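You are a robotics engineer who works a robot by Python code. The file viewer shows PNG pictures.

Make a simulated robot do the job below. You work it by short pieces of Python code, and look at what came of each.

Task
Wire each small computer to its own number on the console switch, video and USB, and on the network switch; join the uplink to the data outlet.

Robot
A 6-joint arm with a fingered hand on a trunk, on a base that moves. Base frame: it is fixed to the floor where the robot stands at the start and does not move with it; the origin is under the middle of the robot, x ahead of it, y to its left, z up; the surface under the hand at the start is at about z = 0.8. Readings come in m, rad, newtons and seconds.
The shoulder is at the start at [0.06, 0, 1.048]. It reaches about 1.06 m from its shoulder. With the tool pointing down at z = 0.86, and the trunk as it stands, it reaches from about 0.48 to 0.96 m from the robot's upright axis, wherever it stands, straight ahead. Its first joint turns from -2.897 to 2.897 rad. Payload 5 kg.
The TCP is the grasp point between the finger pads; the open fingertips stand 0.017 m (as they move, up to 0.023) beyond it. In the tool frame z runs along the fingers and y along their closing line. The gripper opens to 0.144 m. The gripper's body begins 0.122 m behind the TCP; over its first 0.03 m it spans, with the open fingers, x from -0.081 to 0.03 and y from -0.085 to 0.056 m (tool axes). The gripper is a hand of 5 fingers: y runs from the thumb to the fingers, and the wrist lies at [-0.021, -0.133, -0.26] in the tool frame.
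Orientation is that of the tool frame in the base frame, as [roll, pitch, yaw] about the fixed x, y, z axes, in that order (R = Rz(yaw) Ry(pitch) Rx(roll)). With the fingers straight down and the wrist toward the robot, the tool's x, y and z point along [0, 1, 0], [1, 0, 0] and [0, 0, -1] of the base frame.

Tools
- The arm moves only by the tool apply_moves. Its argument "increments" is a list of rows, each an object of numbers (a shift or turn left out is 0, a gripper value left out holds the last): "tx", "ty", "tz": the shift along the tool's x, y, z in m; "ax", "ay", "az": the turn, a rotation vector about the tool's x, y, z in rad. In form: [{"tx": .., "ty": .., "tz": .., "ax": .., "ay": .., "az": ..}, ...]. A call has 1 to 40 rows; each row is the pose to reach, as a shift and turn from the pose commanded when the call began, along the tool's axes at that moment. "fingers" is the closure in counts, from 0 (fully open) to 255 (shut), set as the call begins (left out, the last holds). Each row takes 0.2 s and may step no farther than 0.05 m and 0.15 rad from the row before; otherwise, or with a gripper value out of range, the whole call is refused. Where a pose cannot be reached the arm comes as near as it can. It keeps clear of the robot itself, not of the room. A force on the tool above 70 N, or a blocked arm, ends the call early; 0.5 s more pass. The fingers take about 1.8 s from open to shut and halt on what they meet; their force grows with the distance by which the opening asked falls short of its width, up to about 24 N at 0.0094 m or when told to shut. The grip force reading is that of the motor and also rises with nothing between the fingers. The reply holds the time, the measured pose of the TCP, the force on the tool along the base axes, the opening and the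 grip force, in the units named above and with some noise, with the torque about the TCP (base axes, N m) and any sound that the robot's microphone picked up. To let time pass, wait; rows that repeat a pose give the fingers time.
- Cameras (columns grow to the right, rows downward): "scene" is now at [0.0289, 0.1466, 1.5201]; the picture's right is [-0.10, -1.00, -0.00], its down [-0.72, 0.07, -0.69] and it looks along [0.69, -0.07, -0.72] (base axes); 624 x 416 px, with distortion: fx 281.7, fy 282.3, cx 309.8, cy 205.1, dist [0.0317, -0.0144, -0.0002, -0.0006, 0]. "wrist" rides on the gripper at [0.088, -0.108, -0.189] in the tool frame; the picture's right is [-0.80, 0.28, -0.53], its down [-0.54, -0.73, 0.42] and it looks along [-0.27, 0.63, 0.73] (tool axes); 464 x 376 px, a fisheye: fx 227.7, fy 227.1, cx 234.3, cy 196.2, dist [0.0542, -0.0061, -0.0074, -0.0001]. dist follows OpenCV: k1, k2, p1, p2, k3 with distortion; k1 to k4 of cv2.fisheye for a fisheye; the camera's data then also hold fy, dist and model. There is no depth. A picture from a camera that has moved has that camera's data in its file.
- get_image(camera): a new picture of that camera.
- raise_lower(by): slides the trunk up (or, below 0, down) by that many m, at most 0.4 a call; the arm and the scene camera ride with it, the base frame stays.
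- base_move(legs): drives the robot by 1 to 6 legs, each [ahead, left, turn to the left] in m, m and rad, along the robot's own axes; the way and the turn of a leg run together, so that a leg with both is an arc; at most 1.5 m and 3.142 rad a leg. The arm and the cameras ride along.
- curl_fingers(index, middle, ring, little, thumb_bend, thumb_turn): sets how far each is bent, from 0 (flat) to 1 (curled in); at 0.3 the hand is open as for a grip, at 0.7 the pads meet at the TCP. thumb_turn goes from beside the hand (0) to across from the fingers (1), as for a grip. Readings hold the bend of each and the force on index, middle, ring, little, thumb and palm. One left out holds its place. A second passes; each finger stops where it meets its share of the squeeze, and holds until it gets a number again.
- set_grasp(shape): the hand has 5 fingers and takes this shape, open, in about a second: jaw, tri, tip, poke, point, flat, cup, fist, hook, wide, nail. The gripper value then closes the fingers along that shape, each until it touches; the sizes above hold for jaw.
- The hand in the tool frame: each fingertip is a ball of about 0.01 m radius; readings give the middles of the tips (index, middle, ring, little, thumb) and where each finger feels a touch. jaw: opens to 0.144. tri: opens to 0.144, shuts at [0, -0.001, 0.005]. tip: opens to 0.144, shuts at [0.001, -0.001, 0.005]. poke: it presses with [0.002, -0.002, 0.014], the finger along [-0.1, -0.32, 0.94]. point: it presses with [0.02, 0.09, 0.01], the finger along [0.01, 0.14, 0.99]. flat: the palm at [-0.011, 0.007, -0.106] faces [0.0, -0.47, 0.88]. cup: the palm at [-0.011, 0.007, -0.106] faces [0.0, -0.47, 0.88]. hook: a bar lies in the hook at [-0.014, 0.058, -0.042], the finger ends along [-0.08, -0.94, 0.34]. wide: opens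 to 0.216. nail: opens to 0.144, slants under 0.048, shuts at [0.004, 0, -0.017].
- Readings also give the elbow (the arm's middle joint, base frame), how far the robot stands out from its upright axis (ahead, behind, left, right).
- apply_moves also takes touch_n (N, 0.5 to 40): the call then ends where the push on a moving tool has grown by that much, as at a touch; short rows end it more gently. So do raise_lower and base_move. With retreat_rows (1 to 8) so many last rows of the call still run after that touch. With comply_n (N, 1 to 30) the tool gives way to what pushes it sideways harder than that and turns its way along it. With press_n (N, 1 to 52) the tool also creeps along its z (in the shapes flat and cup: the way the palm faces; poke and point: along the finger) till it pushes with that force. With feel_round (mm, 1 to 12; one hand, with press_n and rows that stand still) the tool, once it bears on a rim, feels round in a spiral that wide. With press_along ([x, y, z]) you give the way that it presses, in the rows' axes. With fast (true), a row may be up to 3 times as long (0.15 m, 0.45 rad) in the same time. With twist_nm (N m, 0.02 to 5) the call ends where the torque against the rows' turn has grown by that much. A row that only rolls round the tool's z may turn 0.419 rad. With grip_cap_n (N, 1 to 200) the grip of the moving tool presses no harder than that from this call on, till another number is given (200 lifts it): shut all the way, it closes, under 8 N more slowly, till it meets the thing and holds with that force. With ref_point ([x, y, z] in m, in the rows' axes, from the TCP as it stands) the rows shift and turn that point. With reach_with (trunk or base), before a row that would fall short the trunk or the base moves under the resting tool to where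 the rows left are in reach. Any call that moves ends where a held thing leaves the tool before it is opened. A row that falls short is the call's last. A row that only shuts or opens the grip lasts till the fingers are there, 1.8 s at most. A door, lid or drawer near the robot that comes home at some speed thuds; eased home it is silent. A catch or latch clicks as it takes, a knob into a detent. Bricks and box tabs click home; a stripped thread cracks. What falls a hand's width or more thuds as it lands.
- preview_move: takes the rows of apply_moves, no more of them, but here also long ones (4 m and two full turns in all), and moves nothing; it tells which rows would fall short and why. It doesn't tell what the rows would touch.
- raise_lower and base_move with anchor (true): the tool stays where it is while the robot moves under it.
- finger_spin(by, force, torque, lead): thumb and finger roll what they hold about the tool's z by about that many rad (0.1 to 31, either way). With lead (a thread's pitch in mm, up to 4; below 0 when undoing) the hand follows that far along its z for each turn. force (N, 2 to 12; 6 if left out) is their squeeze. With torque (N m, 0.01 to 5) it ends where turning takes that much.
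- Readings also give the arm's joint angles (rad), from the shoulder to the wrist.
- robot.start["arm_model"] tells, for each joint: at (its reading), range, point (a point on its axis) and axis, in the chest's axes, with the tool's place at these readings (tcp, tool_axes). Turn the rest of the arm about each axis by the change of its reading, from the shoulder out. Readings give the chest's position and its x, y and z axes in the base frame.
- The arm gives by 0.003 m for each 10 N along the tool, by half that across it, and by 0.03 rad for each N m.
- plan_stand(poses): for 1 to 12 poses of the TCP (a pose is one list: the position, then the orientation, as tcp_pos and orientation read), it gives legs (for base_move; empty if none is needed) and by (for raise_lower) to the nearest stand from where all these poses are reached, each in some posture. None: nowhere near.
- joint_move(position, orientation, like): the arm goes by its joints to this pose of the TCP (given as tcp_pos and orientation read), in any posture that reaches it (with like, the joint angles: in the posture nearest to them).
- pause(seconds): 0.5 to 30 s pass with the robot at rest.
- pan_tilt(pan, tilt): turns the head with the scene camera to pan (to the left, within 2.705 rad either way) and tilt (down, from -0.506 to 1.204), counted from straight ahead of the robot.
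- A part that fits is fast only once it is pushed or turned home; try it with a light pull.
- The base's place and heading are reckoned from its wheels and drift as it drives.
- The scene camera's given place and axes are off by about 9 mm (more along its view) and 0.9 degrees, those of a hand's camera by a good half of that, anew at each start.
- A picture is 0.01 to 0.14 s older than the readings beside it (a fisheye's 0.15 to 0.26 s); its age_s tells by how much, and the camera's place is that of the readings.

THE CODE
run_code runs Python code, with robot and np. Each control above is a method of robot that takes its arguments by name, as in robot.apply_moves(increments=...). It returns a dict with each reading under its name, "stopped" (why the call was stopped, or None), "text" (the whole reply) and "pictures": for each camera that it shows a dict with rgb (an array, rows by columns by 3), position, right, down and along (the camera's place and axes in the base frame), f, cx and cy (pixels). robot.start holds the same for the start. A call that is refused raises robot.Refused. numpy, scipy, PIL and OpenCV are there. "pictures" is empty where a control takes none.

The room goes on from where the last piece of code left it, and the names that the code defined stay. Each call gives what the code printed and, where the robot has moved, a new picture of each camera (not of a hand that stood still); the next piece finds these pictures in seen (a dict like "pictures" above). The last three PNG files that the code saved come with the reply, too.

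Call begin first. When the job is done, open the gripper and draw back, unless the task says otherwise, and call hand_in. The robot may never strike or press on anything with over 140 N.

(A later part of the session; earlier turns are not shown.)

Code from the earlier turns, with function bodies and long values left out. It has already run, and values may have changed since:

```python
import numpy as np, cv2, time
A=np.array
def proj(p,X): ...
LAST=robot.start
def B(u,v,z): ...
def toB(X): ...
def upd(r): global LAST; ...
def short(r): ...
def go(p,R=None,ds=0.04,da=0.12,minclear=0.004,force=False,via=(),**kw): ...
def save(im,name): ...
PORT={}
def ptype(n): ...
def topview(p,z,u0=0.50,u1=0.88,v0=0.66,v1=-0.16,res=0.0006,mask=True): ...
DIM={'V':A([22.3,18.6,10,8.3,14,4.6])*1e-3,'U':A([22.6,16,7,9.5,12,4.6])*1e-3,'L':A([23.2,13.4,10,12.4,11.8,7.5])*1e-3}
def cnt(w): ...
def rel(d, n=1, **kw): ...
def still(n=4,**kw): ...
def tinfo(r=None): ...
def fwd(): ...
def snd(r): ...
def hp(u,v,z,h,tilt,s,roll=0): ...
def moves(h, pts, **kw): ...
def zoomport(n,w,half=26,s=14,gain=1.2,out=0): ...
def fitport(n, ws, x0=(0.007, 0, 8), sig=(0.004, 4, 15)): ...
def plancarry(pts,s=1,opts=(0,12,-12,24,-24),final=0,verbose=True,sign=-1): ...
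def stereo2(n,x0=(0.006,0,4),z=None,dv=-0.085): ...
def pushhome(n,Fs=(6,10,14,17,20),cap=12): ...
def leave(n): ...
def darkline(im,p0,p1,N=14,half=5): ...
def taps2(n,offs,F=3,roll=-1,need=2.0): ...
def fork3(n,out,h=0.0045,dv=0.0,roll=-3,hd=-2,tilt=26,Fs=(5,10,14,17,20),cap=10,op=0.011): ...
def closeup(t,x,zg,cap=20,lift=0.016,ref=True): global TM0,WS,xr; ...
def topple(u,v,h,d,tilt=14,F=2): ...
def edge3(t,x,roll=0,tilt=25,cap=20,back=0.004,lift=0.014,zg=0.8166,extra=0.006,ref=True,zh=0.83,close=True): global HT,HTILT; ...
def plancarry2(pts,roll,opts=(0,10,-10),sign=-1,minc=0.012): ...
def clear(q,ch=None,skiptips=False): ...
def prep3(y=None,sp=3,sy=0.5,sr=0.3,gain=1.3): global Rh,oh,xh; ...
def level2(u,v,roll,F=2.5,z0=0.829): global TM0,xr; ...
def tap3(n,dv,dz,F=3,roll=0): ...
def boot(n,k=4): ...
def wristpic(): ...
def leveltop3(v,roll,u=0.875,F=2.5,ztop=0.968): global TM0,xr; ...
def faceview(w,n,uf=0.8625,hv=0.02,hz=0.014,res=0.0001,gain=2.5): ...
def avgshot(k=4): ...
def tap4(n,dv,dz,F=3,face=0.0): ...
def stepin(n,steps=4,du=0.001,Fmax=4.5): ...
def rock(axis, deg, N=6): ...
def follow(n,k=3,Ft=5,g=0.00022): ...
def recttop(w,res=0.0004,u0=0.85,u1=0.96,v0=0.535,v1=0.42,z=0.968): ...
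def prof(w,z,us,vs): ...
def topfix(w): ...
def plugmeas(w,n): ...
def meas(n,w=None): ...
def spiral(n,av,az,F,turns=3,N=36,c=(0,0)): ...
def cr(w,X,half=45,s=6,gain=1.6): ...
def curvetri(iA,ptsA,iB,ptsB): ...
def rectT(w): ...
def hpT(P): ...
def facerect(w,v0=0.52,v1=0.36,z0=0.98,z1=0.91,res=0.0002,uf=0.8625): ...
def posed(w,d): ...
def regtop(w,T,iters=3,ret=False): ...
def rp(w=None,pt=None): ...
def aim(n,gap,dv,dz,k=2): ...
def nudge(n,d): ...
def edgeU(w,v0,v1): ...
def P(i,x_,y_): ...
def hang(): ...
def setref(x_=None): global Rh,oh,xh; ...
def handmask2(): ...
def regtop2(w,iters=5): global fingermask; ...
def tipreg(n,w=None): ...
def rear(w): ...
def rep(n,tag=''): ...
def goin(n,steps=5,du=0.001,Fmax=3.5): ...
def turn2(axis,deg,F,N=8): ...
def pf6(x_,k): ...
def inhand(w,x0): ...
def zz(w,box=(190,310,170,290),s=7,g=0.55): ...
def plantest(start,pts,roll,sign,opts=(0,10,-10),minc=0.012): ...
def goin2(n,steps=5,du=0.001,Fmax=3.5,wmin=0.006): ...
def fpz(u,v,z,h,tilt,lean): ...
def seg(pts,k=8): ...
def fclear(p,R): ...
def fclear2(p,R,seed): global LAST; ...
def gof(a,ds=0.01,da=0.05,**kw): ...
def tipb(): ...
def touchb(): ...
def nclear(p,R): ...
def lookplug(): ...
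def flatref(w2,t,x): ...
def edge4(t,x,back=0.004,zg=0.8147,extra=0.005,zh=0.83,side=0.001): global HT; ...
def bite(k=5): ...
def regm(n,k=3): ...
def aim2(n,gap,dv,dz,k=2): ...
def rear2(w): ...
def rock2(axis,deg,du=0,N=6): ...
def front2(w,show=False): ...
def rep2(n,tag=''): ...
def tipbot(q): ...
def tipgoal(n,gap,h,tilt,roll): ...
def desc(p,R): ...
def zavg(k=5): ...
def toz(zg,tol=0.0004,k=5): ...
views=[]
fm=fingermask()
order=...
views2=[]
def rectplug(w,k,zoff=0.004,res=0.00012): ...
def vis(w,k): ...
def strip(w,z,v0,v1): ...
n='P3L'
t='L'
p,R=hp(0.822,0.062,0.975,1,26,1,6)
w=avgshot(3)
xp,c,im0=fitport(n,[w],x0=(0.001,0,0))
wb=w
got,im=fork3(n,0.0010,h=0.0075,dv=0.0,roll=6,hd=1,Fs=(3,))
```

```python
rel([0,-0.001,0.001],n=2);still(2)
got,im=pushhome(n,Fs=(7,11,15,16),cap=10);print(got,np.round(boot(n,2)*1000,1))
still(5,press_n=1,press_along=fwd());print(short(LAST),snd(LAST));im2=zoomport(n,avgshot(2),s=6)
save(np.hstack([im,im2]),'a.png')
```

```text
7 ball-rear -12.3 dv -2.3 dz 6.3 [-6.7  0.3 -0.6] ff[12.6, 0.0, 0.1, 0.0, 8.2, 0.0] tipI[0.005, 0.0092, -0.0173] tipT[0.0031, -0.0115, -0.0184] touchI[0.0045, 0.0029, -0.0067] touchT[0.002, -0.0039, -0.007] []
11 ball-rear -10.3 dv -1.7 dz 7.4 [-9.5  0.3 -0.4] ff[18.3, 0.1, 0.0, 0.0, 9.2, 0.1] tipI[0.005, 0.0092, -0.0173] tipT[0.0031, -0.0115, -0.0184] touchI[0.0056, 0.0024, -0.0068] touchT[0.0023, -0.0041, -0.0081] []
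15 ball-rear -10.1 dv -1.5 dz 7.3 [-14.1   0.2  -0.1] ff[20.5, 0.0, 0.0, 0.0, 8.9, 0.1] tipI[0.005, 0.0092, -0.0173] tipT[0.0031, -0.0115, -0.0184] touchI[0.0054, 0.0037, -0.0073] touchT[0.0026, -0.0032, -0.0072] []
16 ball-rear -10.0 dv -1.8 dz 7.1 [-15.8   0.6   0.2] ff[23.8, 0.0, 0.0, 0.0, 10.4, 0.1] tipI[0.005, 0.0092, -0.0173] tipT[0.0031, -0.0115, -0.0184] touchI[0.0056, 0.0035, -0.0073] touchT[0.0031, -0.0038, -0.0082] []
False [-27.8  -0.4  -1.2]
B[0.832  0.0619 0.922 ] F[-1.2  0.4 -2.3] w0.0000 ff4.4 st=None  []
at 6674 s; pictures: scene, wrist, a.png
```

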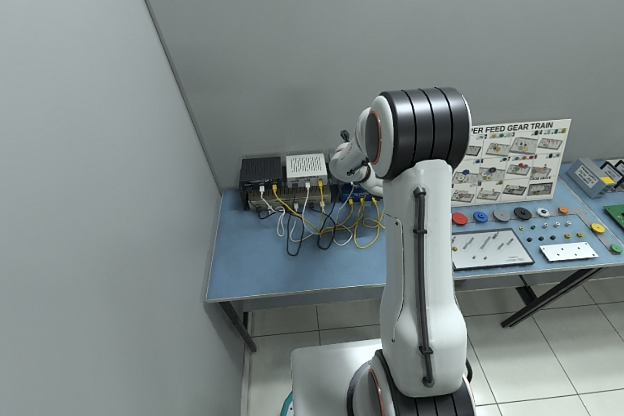

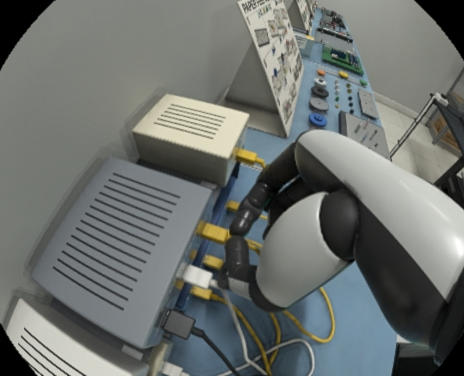

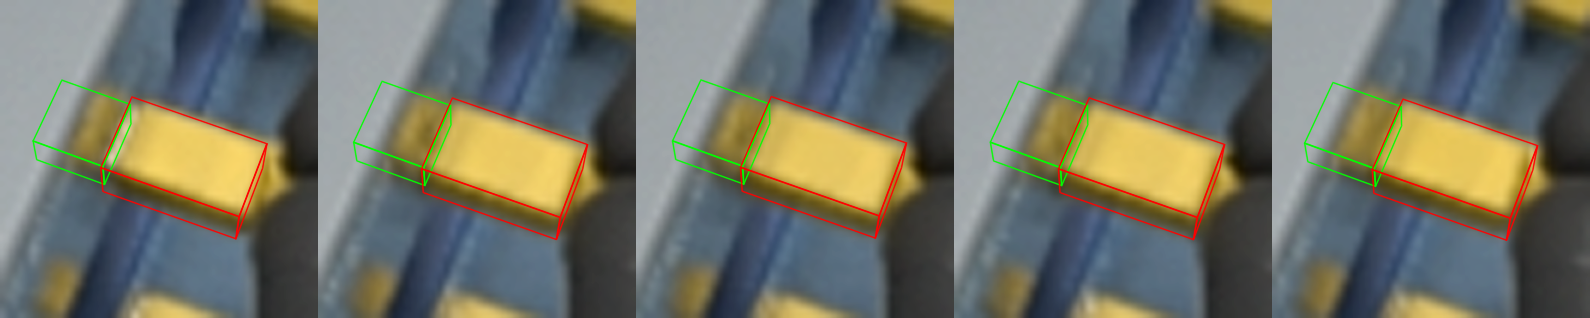

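```python
def release_fork():
    r=moves(0,[(0,0,0),(-0.001,-0.001,0.002),(-0.002,-0.001,0.005),(-0.003,-0.001,0.012),(-0.004,-0.001,0.02)],fingers=cnt(0.014),grip_cap_n=200);print(short(r),tinfo(),snd(r))
    r=rel([-0.008,0,0.015],n=3);return r
release_fork()
def closeview(k,z=0.972,u=0.824):
    b=toB(PORT[k]);p,R=hp(u,b[1],z,0,25,1,3);go(p,R,ds=0.015,da=0.04,minclear=0.006);w=avgshot(4)
    im=cv2.resize(np.clip(rectplug(w,k).astype(float)*1.1,0,255).astype(np.uint8),(196,245));cv2.line(im,(0,49),(25,49),(255,0,0),1);cv2.line(im,(0,49+int(DIM[ptype(k)][0]/0.04*245)),(25,49+int(DIM[ptype(k)][0]/0.04*245)),(255,0,0),1);cv2.putText(im,k,(3,238),0,0.6,(255,0,255),2)
    return im,w
CV={};tiles=[]
for k in ['P3L','P3U','P3V','P2L','P2U','P2V','P1L','P1U']:
    im,CV[k]=closeview(k);tiles.append(im)
im=cv2.resize(np.clip(rectplug(CV['P1U'],'P1V').astype(float)*1.1,0,255).astype(np.uint8),(196,245));tiles.append(im)
im=cv2.resize(np.clip(rectplug(wb,'P3L').astype(float)*1.1,0,255).astype(np.uint8),(196,245));tiles=[im]+tiles
save(cv2.resize(np.vstack([np.hstack(tiles[:5]),np.hstack(tiles[5:])]),None,fx=1.8,fy=1.8,interpolation=cv2.INTER_CUBIC),'a.png')
```

```text
B[0.829  0.0644 0.9442] F[-0.8  0.2  0.4] w0.0145 ff0.0 st=None  ff[0.1, 0.1, 0.0, 0.0, 0.0, 0.1] tipI[0.0046, 0.0182, -0.0161] tipT[0.003, -0.0189, -0.0178] touchINone touchTNone []
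at 6704 s; pictures: scene, wrist, a.png
```

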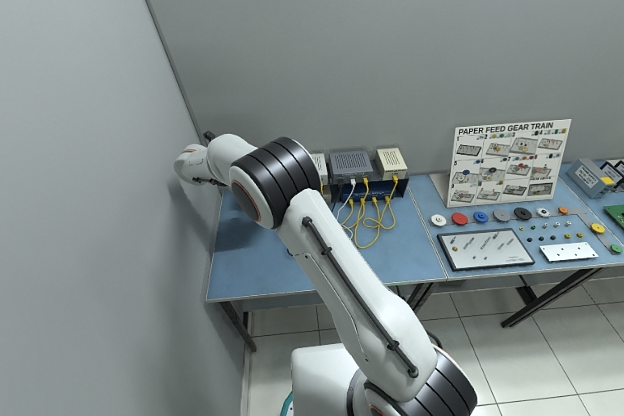

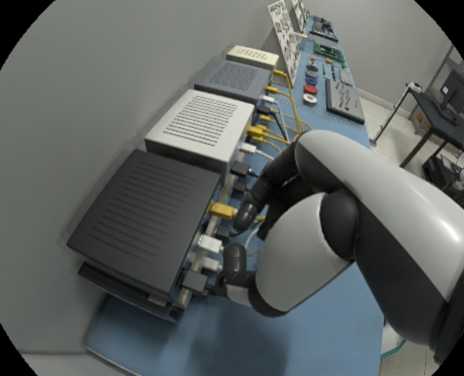

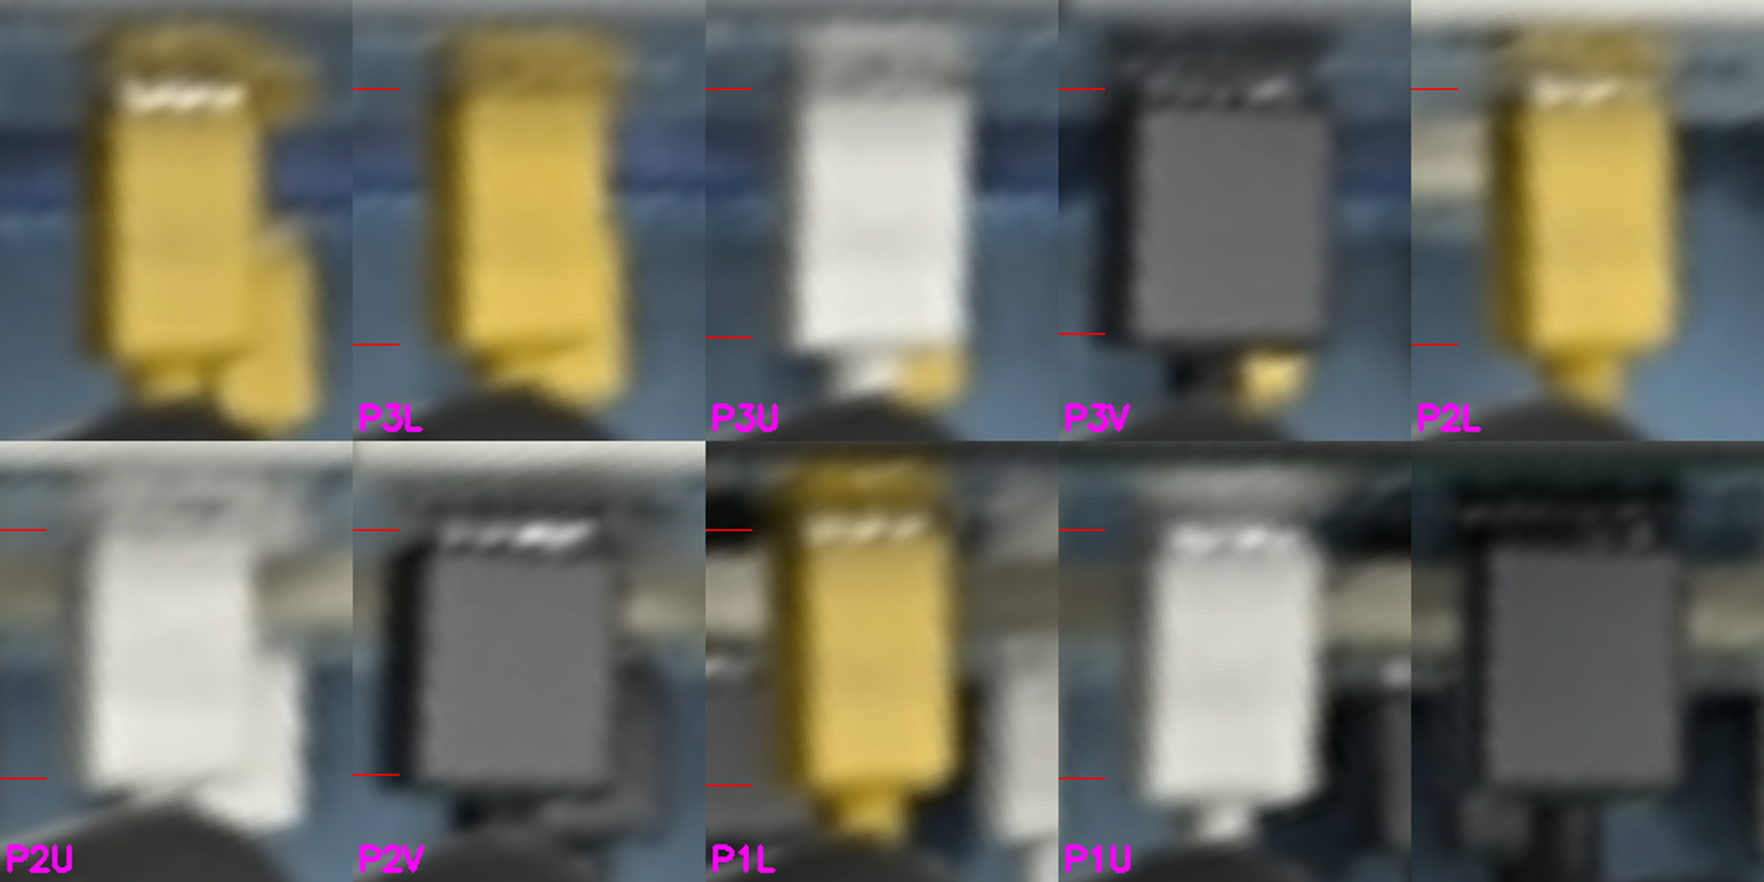

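```python
def repush(k,dv=0.0,h=0.0075,Fs=(7,11,15,16),roll=6,hd=1):
    global n,t
    n=k;t=ptype(k);b=toB(PORT[k])
    p,R=hp(0.822,b[1]+dv,0.975,hd,26,1,roll);go(p,R,ds=0.015,da=0.04,minclear=0.004,fingers=cnt(0.011),grip_cap_n=200);still(2)
    got,im=fork3(k,0.0008,h=h,dv=dv,roll=roll,hd=hd,Fs=(3,))
    if got: return im
    if LAST['finger forces'][0]<2 or LAST['finger forces'][4]<2: print('no hold');release_fork();return im
    b_=boot(k,3)*1000;print('boot',np.round(b_,1));e=A([0,np.clip(0.3-b_[1],-1.5,1.5),np.clip(-1.0-b_[2],-1.2,1.2)]);rel(e/1000,n=2);still(2)
    got,im2=pushhome(k,Fs=Fs,cap=10)
    if got: print('SNAP');still(5,press_n=15,press_along=fwd())
    still(5,press_n=1,press_along=fwd());release_fork()
    return np.hstack([im[:,:318],im2])
def tile(w,k): return cv2.resize(np.clip(rectplug(w,k).astype(float)*1.1,0,255).astype(np.uint8),(314,392),interpolation=cv2.INTER_CUBIC)
im=repush('P1L',dv=-0.0015);save(im,'a.png')
_,w1=closeview('P1L');upd(robot.pause(seconds=20));w2=avgshot(4)
save(np.hstack([tile(CV['P1L'],'P1L'),tile(w1,'P1L'),tile(w2,'P1L')]),'b.png')
```

```text
at [ 1.1 -2.6  7.1] B[0.8304 0.3915 0.9221] F[0.6 0.1 1. ] w0.0112 ff0.0 st=None 
boot B[0.8298 0.3915 0.9225] F[-2.4 -0.9 -0.1] w0.0000 ff10.4 st=None  ff[10.0, 0.1, 0.0, 0.0, 8.4, 0.0] tipI[0.0058, 0.0094, -0.0148] tipT[0.0033, -0.0112, -0.0164] touchI[0.0045, 0.0017, -0.0081] touchT[0.0057, -0.0043, -0.0069]
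3 ball-rear -13.6 dv -2.5 dz 7.5 [-2.4 -1.1  0.1] ff[9.9, 0.0, 0.0, 0.1, 8.7, 0.1] tipI[0.0058, 0.0094, -0.0148] tipT[0.0033, -0.0112, -0.0164] touchI[0.005, 0.0018, -0.0084] touchT[0.0048, -0.0045, -0.0074] []
boot [-31.4  -0.7  -0.3]
7 ball-rear -13.1 dv -0.4 dz 5.7 [-5.  -1.3  0. ] ff[11.5, 0.0, 0.0, 0.1, 9.1, 0.0] tipI[0.0058, 0.0094, -0.0148] tipT[0.0022, -0.011, -0.0169] touchI[0.0052, 0.0014, -0.007] touchT[0.0028, -0.0039, -0.0078] []
11 ball-rear -12.4 dv -0.6 dz 6.4 [-9.  -2.   0.2] ff[15.0, 0.0, 0.0, 0.0, 9.8, 0.0] tipI[0.0058, 0.0094, -0.0148] tipT[0.0022, -0.011, -0.0169] touchI[0.0054, 0.0028, -0.0061] touchT[0.0025, -0.0045, -0.0063] []
15 ball-rear -12.1 dv -1.0 dz 6.6 [-14.   -1.9   0.5] ff[19.3, 0.1, 0.0, 0.1, 11.0, 0.1] tipI[0.0058, 0.0094, -0.0148] tipT[0.001, -0.0113, -0.0182] touchI[0.0062, 0.0024, -0.0072] touchT[0.0033, -0.0043, -0.0085] []
16 ball-rear -12.1 dv -1.1 dz 6.5 [-15.6  -1.4   0.9] ff[21.2, 0.0, 0.0, 0.0, 11.0, 0.1] tipI[0.0058, 0.0094, -0.0148] tipT[0.001, -0.0113, -0.0182] touchI[0.0062, 0.003, -0.0069] touchT[0.0028, -0.0041, -0.008] []
B[0.8274 0.3943 0.9402] F[-0.8 -0.  -0.2] w0.0148 ff0.1 st=None  ff[0.0, 0.1, 0.1, 0.0, 0.0, 0.0] tipI[0.0038, 0.0179, -0.0152] tipT[0.0031, -0.0179, -0.0174] touchINone touchTNone []
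at 6755 s; pictures: scene, wrist, a.png, b.png
```

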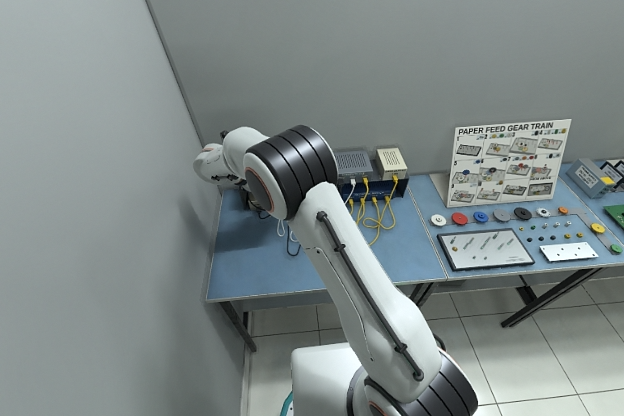

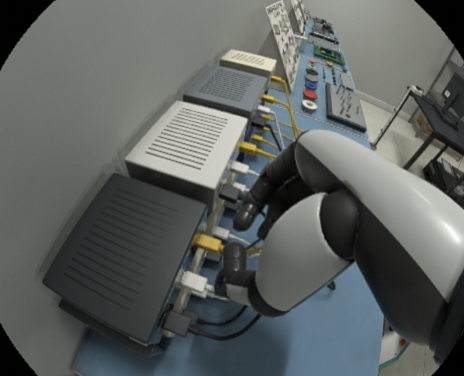

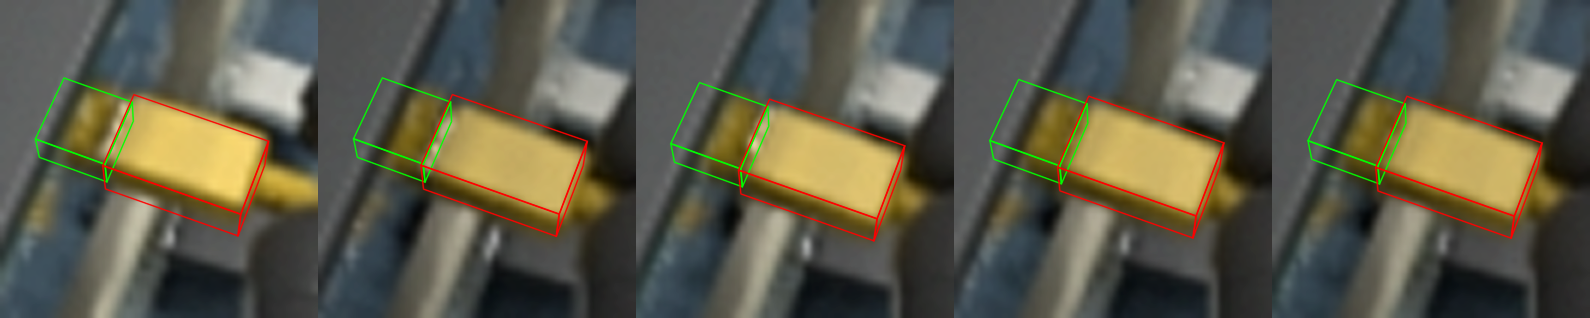

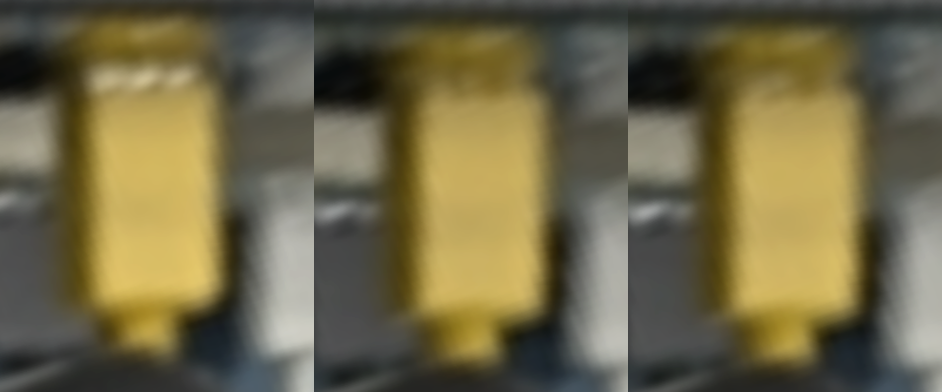

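```python
ims=[];ts=[]
for k in ('P2V','P2L'):
    im=repush(k);ims.append(im);_,w1=closeview(k);ts+=[tile(CV[k],k),tile(w1,k)]
W_=max(i.shape[1] for i in ims);save(np.vstack([np.pad(i,((0,0),(0,W_-i.shape[1]),(0,0))) for i in ims]),'a.png');save(np.hstack(ts),'b.png')
```

```text
at [-0.4 -1.1  7.4] B[0.8297 0.318  0.9224] F[-0.6  0.2  0. ] w0.0098 ff0.2 st=None 
boot B[0.8303 0.3202 0.921 ] F[-3.  -0.5  0.2] w0.0003 ff10.4 st=None  ff[8.3, 0.0, 0.1, 0.0, 7.8, 0.0] tipI[0.0052, 0.0096, -0.0153] tipT[0.003, -0.0106, -0.0177] touchI[0.0033, 0.0033, -0.0064] touchT[0.0031, -0.0038, -0.0069]
3 ball-rear -14.3 dv 1.2 dz 6.0 [-2.9 -0.2 -0.1] ff[8.5, 0.0, 0.0, 0.0, 8.1, 0.0] tipI[0.0052, 0.0096, -0.0153] tipT[0.003, -0.0106, -0.0177] touchI[0.0031, 0.0028, -0.0066] touchT[0.0035, -0.0047, -0.0075] []
boot [-32.4   2.6  -3.6]
7 ball-rear -13.1 dv -2.6 dz 7.7 [-5.4  0.3  0.1] ff[9.0, 0.0, 0.0, 0.0, 9.8, 0.0] tipI[0.0052, 0.0096, -0.0153] tipT[0.0019, -0.0109, -0.0178] touchI[0.0026, 0.003, -0.0062] touchT[0.0021, -0.0044, -0.0067] []
11 ball-rear -12.3 dv -3.0 dz 7.4 [-9.4  0.3  0.7] ff[14.3, 0.0, 0.0, 0.0, 9.8, 0.0] tipI[0.0054, 0.0092, -0.0163] tipT[0.0028, -0.0116, -0.0173] touchI[0.0058, 0.0043, -0.0066] touchT[0.0044, -0.0039, -0.0074] []
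15 ball-rear -12.1 dv -2.8 dz 7.6 [-13.5   0.4   0. ] ff[14.5, 0.0, 0.0, 0.0, 13.5, 0.0] tipI[0.0054, 0.0092, -0.0163] tipT[0.0028, -0.0116, -0.0173] touchI[0.0061, 0.0037, -0.0071] touchT[0.0045, -0.0037, -0.0075] []
16 ball-rear -12.1 dv -2.6 dz 7.5 [-16.2   1.    0.6] ff[15.0, 0.0, 0.1, 0.1, 14.2, 0.0] tipI[0.0054, 0.0092, -0.0163] tipT[0.0028, -0.0122, -0.0187] touchI[0.0068, 0.0033, -0.0079] touchT[0.0051, -0.0047, -0.0073] []
B[0.8278 0.3175 0.9422] F[ 0.5  1.  -0.6] w0.0149 ff0.0 st=None  ff[0.1, 0.0, 0.1, 0.1, 0.1, 0.1] tipI[0.0039, 0.0178, -0.0153] tipT[0.0033, -0.0194, -0.0171] touchINone touchTNone []
at [0.  0.  7.6] B[0.8293 0.2289 0.9227] F[ 0.   1.  -0.5] w0.0105 ff0.0 st=None 
boot B[0.8292 0.2288 0.9228] F[ 0.3 -0.3 -0.2] w0.0001 ff10.2 st=None  ff[8.3, 0.0, 0.0, 0.0, 7.8, 0.0] tipI[0.0051, 0.0089, -0.0146] tipT[0.0031, -0.0105, -0.0177] touchI[0.004, 0.0028, -0.0057] touchT[0.0044, -0.0037, -0.0074]
3 ball-rear -14.3 dv -1.3 dz 7.2 [-2.6 -0.2  0.1] ff[8.0, 0.0, 0.0, 0.0, 8.6, 0.0] tipI[0.0051, 0.0089, -0.0146] tipT[0.002, -0.0105, -0.0177] touchI[0.0038, 0.0023, -0.0062] touchT[0.0041, -0.0044, -0.0073] []
boot [-32.5   0.4  -2. ]
7 ball-rear -13.7 dv -1.2 dz 8.6 [-5.3  0.   0.1] ff[8.8, 0.1, 0.0, 0.0, 9.4, 0.0] tipI[0.0051, 0.0089, -0.0146] tipT[0.002, -0.0105, -0.0177] touchI[0.0031, 0.003, -0.0061] touchT[0.0032, -0.0042, -0.007] []
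11 ball-rear -10.9 dv -1.2 dz 8.1 [-7.8  0.7  0.6] ff[10.2, 0.1, 0.1, 0.1, 10.7, 0.1] tipI[0.0051, 0.0089, -0.0146] tipT[0.0026, -0.0112, -0.0187] touchI[0.0032, 0.0031, -0.0075] touchT[0.0014, -0.0034, -0.0075] []
15 ball-rear -10.8 dv -1.2 dz 8.1 [-14.3   0.7   0.6] ff[13.8, 0.0, 0.0, 0.0, 11.9, 0.0] tipI[0.0051, 0.0089, -0.0146] tipT[0.0026, -0.0112, -0.0187] touchI[0.0044, 0.0032, -0.006] touchT[0.0006, -0.0041, -0.0068] []
16 ball-rear -10.8 dv -1.2 dz 8.0 [-15.8   1.1   1.2] ff[16.8, 0.0, 0.1, 0.1, 11.5, 0.1] tipI[0.0051, 0.0089, -0.0146] tipT[0.0026, -0.0112, -0.0187] touchI[0.0048, 0.0035, -0.0056] touchT[0.0011, -0.0042, -0.007] []
B[0.8283 0.2287 0.9446] F[ 0.4 -0.1  1.1] w0.0136 ff0.1 st=None  ff[0.0, 0.0, 0.0, 0.0, 0.0, 0.1] tipI[0.0038, 0.0171, -0.0147] tipT[0.0032, -0.0179, -0.0185] touchINone touchTNone []
at 6809 s; pictures: scene, wrist, a.png, b.png
```

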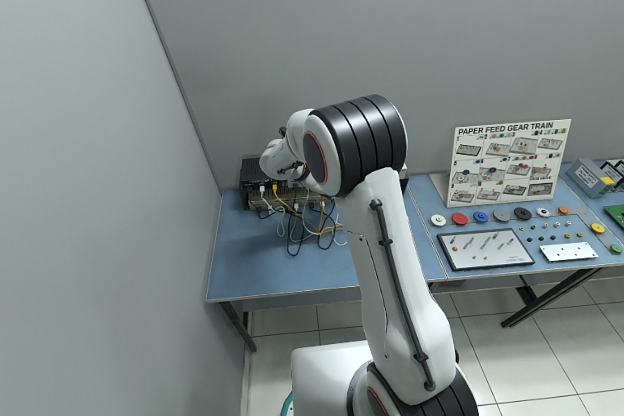

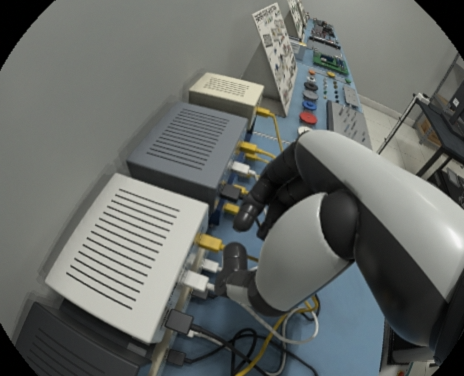

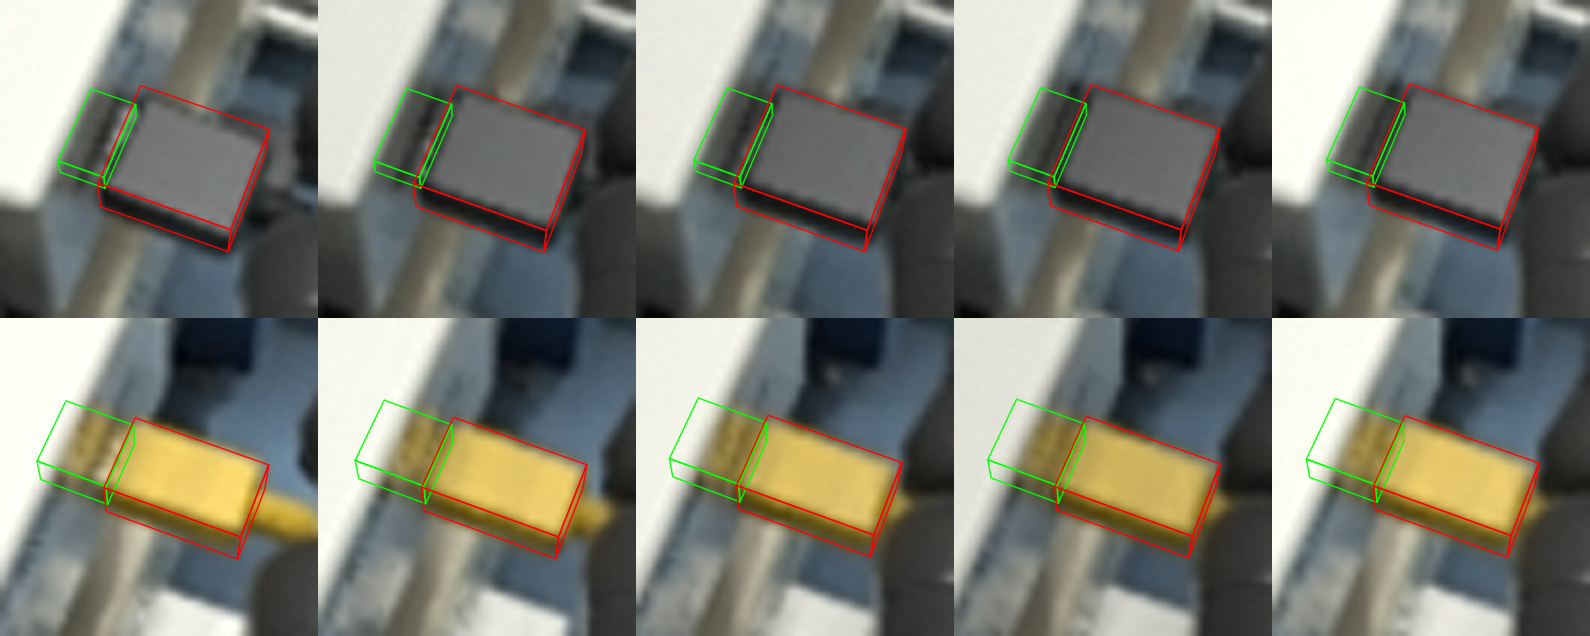

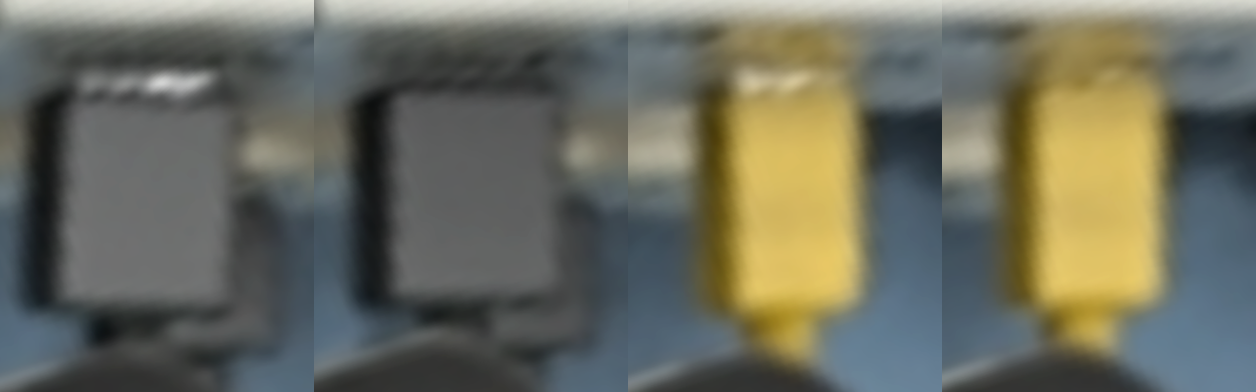

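```python
ims=[];ts=[]
for k in ('P3V','P1U'):
    im=repush(k,h=0.008);ims.append(im);_,w1=closeview(k);ts+=[tile(CV[k],k),tile(w1,k)];CV[k+'b']=w1
W_=max(i.shape[1] for i in ims);save(np.vstack([np.pad(i,((0,0),(0,W_-i.shape[1]),(0,0))) for i in ims]),'a.png');save(np.hstack(ts),'b.png')
```

```text
at [ 0.3 -2.5  9.2] B[0.8304 0.1517 0.9241] F[-0.6  0.4  0.1] w0.0111 ff0.1 st=None 
boot B[0.8302 0.1522 0.9243] F[ 0.3 -0.7 -0.1] w0.0002 ff5.1 st=None  ff[0.1, 0.0, 0.1, 0.0, 0.0, 0.0] tipI[0.006, 0.0077, -0.0168] tipT[0.003, -0.009, -0.019] touchINone touchTNone
missed the boot
no hold
B[0.8253 0.1544 0.9442] F[ 1.3  0.2 -0.2] w0.0142 ff0.0 st=None  ff[0.0, 0.0, 0.1, 0.0, 0.1, 0.0] tipI[0.0041, 0.0176, -0.0146] tipT[0.004, -0.0196, -0.0185] touchINone touchTNone []
at [0.9 1.4 8.2] B[0.8308 0.4406 0.9233] F[-0.2  0.1 -0.5] w0.0111 ff0.1 st=None 
boot B[0.8299 0.4402 0.9234] F[-0.5 -2.1  0.7] w0.0000 ff4.8 st=None  ff[0.0, 0.0, 0.0, 0.0, 0.0, 0.0] tipI[0.0055, 0.0078, -0.0156] tipT[0.004, -0.0096, -0.0187] touchINone touchTNone
missed the boot
no hold
B[0.8252 0.4408 0.9431] F[ 0.4 -0.5  0.1] w0.0135 ff0.0 st=None  ff[0.1, 0.1, 0.1, 0.0, 0.0, 0.0] tipI[0.004, 0.0186, -0.0155] tipT[0.0026, -0.0176, -0.0175] touchINone touchTNone []
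at 6842 s; pictures: scene, wrist, a.png, b.png
```

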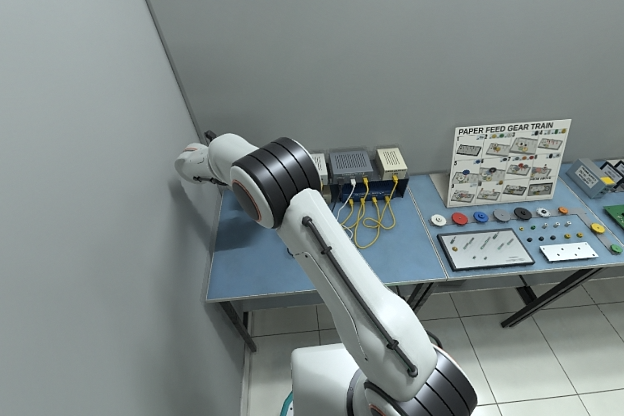

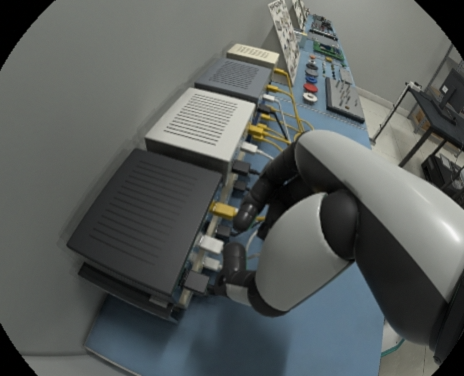

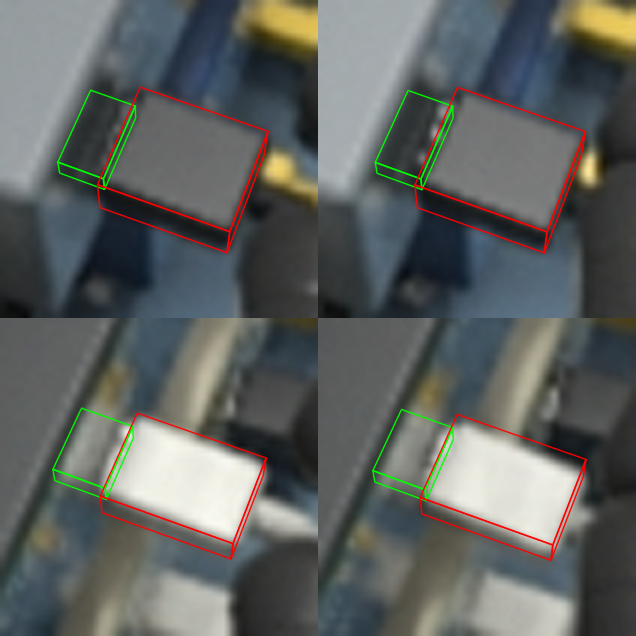

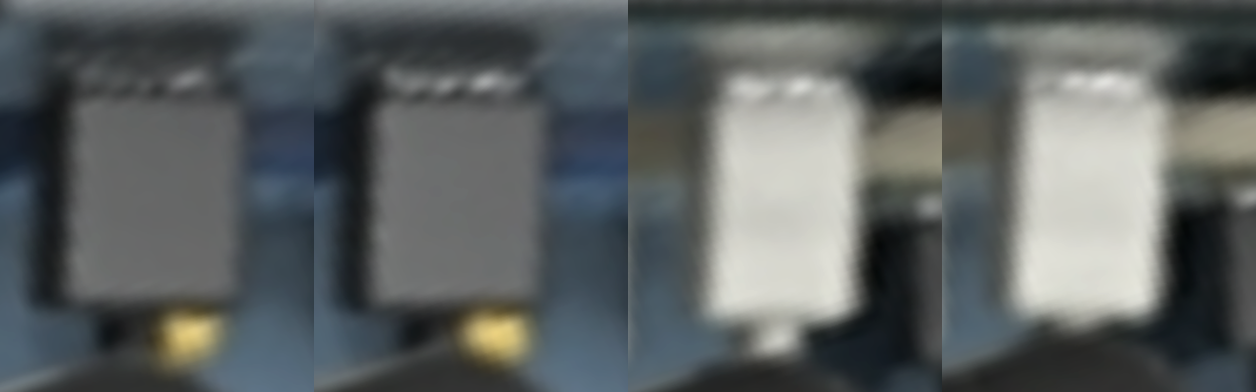

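```python
ims=[];ts=[]
for k,dv in (('P1U',-0.001),('P3V',0.001)):
    im=repush(k,h=0.0055,dv=dv);ims.append(im);_,w1=closeview(k);ts+=[tile(CV[k],k),tile(w1,k)];CV[k+'b']=w1
W_=max(i.shape[1] for i in ims);save(np.vstack([np.pad(i,((0,0),(0,W_-i.shape[1]),(0,0))) for i in ims]),'a.png');save(np.hstack(ts),'b.png')
```

```text
at [-0.6 -1.7  5.4] B[0.8292 0.4375 0.9205] F[-0.4  0.6  2.8] w0.0110 ff0.0 st=None 
boot B[0.829  0.4386 0.9198] F[-0.2  0.7  0.1] w0.0002 ff9.7 st=None  ff[9.4, 0.0, 0.1, 0.1, 9.4, 0.0] tipI[0.0054, 0.0082, -0.0153] tipT[0.0039, -0.0117, -0.0175] touchI[0.0037, 0.0006, -0.0077] touchT[0.0043, -0.0042, -0.007]
3 ball-rear -14.7 dv -0.8 dz 4.3 [-2.4  0.1  0.4] ff[10.1, 0.0, 0.1, 0.1, 9.5, 0.0] tipI[0.0054, 0.0082, -0.0153] tipT[0.0039, -0.0117, -0.0175] touchI[0.0028, 0.0006, -0.0076] touchT[0.0027, -0.0042, -0.0062] []
boot [-33.6   1.8  -4.4]
7 ball-rear -12.9 dv -3.7 dz 5.0 [-5.   0.4  0.4] ff[11.2, 0.0, 0.0, 0.0, 10.5, 0.0] tipI[0.0054, 0.0082, -0.0153] tipT[0.0018, -0.0114, -0.0165] touchI[0.004, 0.0024, -0.0078] touchT[0.0047, -0.0037, -0.0072] []
11 ball-rear -12.8 dv -2.6 dz 5.8 [-9.2  0.5  0. ] ff[14.3, 0.0, 0.0, 0.1, 11.6, 0.0] tipI[0.0055, 0.0092, -0.0156] tipT[0.0014, -0.0107, -0.0168] touchI[0.0045, 0.0025, -0.0076] touchT[0.0029, -0.0044, -0.0083] []
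15 ball-rear -12.5 dv -2.7 dz 5.6 [-13.4   0.6   0.1] ff[19.3, 0.0, 0.1, 0.0, 11.9, 0.1] tipI[0.0055, 0.0092, -0.0156] tipT[0.0014, -0.0107, -0.0168] touchI[0.0057, 0.0017, -0.0074] touchT[0.0023, -0.0032, -0.0085] []
16 ball-rear -12.5 dv -2.7 dz 5.7 [-16.1   0.9   0.2] ff[18.0, 0.0, 0.0, 0.0, 12.3, 0.0] tipI[0.0055, 0.0092, -0.0156] tipT[0.0014, -0.0107, -0.0168] touchI[0.0055, 0.0015, -0.0071] touchT[0.0024, -0.0032, -0.008] []
B[0.8274 0.4369 0.9417] F[0.6 0.1 0. ] w0.0152 ff0.0 st=None  ff[0.1, 0.0, 0.1, 0.0, 0.0, 0.1] tipI[0.0042, 0.0187, -0.0149] tipT[0.0027, -0.0186, -0.0172] touchINone touchTNone []
at [-0.1  0.3  5.3] B[0.83   0.1545 0.9202] F[-1.6  1.3  0.6] w0.0109 ff0.0 st=None 
boot B[0.8308 0.152  0.9197] F[-0.7 -0.1  0.7] w0.0000 ff4.4 st=None  ff[5.7, 0.0, 0.1, 0.0, 4.3, 0.0] tipI[0.0045, 0.009, -0.0152] tipT[0.003, -0.0124, -0.017] touchI[0.0056, 0.003, -0.0085] touchT[0.0022, -0.0036, -0.0077]
3 ball-rear -13.1 dv -1.1 dz 4.1 [-2.1 -1.2  1. ] ff[11.2, 0.0, 0.0, 0.0, 8.4, 0.0] tipI[0.0045, 0.009, -0.0152] tipT[0.0032, -0.0121, -0.018] touchI[0.005, 0.0033, -0.0085] touchT[0.0028, -0.0033, -0.0084] []
boot [-30.8   0.2  -3.6]
7 ball-rear -13.5 dv -0.5 dz 5.5 [-5.6 -0.6 -0. ] ff[12.1, 0.0, 0.1, 0.1, 9.1, 0.1] tipI[0.0045, 0.009, -0.0152] tipT[0.0032, -0.0121, -0.018] touchI[0.0047, 0.0023, -0.008] touchT[0.0014, -0.0047, -0.0081] []
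11 ball-rear -12.5 dv -1.6 dz 5.3 [-9.3 -0.5 -0.1] ff[16.2, 0.0, 0.0, 0.1, 10.3, 0.1] tipI[0.0045, 0.009, -0.0152] tipT[0.0032, -0.0121, -0.018] touchI[0.0053, 0.0022, -0.0095] touchT[0.0029, -0.0046, -0.008] []
15 ball-rear -12.4 dv -1.6 dz 5.1 [-14.4   0.2   1. ] ff[18.1, 0.0, 0.1, 0.0, 10.9, 0.0] tipI[0.0045, 0.009, -0.0152] tipT[0.0032, -0.0121, -0.018] touchI[0.0058, 0.0034, -0.0081] touchT[0.002, -0.0037, -0.0077] []
16 ball-rear -12.4 dv -1.5 dz 5.3 [-15.7   0.    0.6] ff[23.2, 0.0, 0.1, 0.0, 10.5, 0.0] tipI[0.0045, 0.009, -0.0152] tipT[0.0032, -0.0121, -0.018] touchI[0.0069, 0.0034, -0.0081] touchT[0.0021, -0.0045, -0.0086] []
B[0.8275 0.1547 0.9407] F[ 1.1  0.2 -0.5] w0.0142 ff0.0 st=None  ff[0.0, 0.1, 0.0, 0.1, 0.1, 0.0] tipI[0.0045, 0.0186, -0.0155] tipT[0.0028, -0.0192, -0.018] touchINone touchTNone []
at 6902 s; pictures: scene, wrist, a.png, b.png
```

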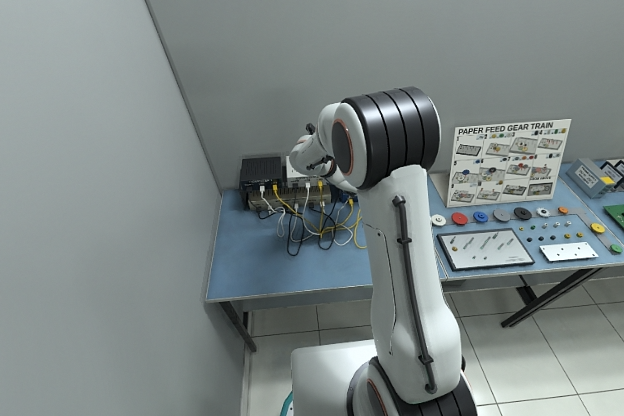

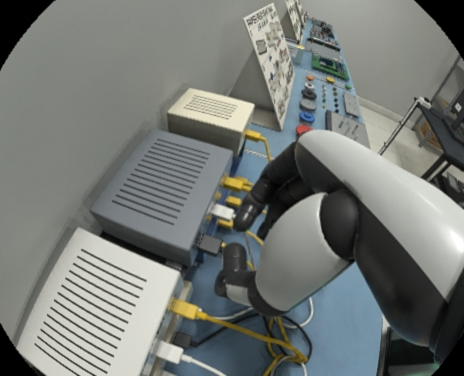

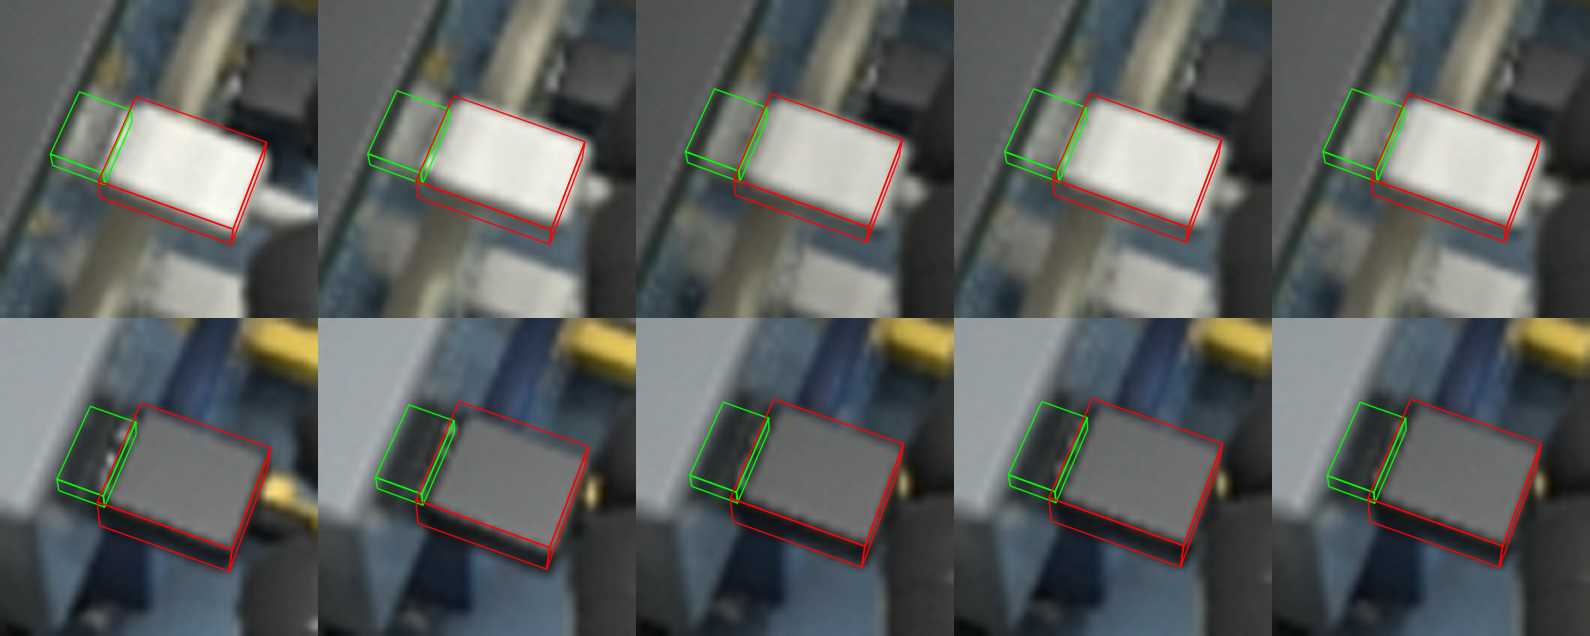

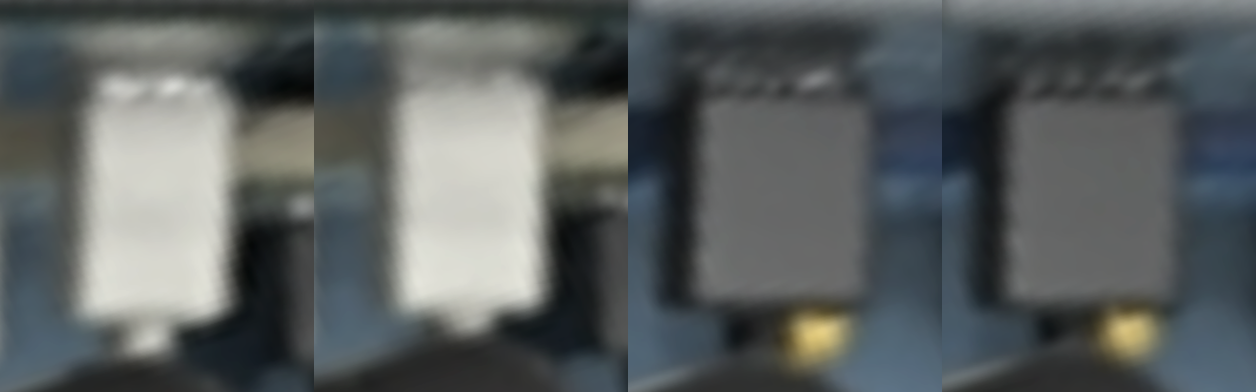

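```python
p,R=hp(0.79,0.15,1.0,0,25,1,0);go(p,R,ds=0.015,da=0.05)
vw=[]
for a in [(0.76,0.06,0.985,0),(0.70,0.03,0.965,-10)]:
    p,R=hp(*a,25,1,0);go(p,R,ds=0.02,da=0.05);vw.append(avgshot(5));print(short(LAST),np.round(toB(vw[-1]['position']),3))
save(np.hstack([np.clip(topview(w,0.815,0.60,0.88,0.38,0.0,res=0.0004).astype(float)*1.3,0,255).astype(np.uint8) for w in vw]),'a.png')
save(np.hstack([cv2.resize(w['rgb'],None,fx=2,fy=2,interpolation=cv2.INTER_CUBIC) for w in vw]),'b.png')
```

```text
B[0.7638 0.0587 0.9669] F[ 0.3 -0.3  0.1] w0.0142 ff0.0 st=None  [0.761 0.164 1.173]
B[0.702  0.0314 0.9489] F[ 0.7 -0.8  0.1] w0.0142 ff0.0 st=None  [0.717 0.134 1.154]
at 6911 s; pictures: scene, wrist, a.png, b.png
```

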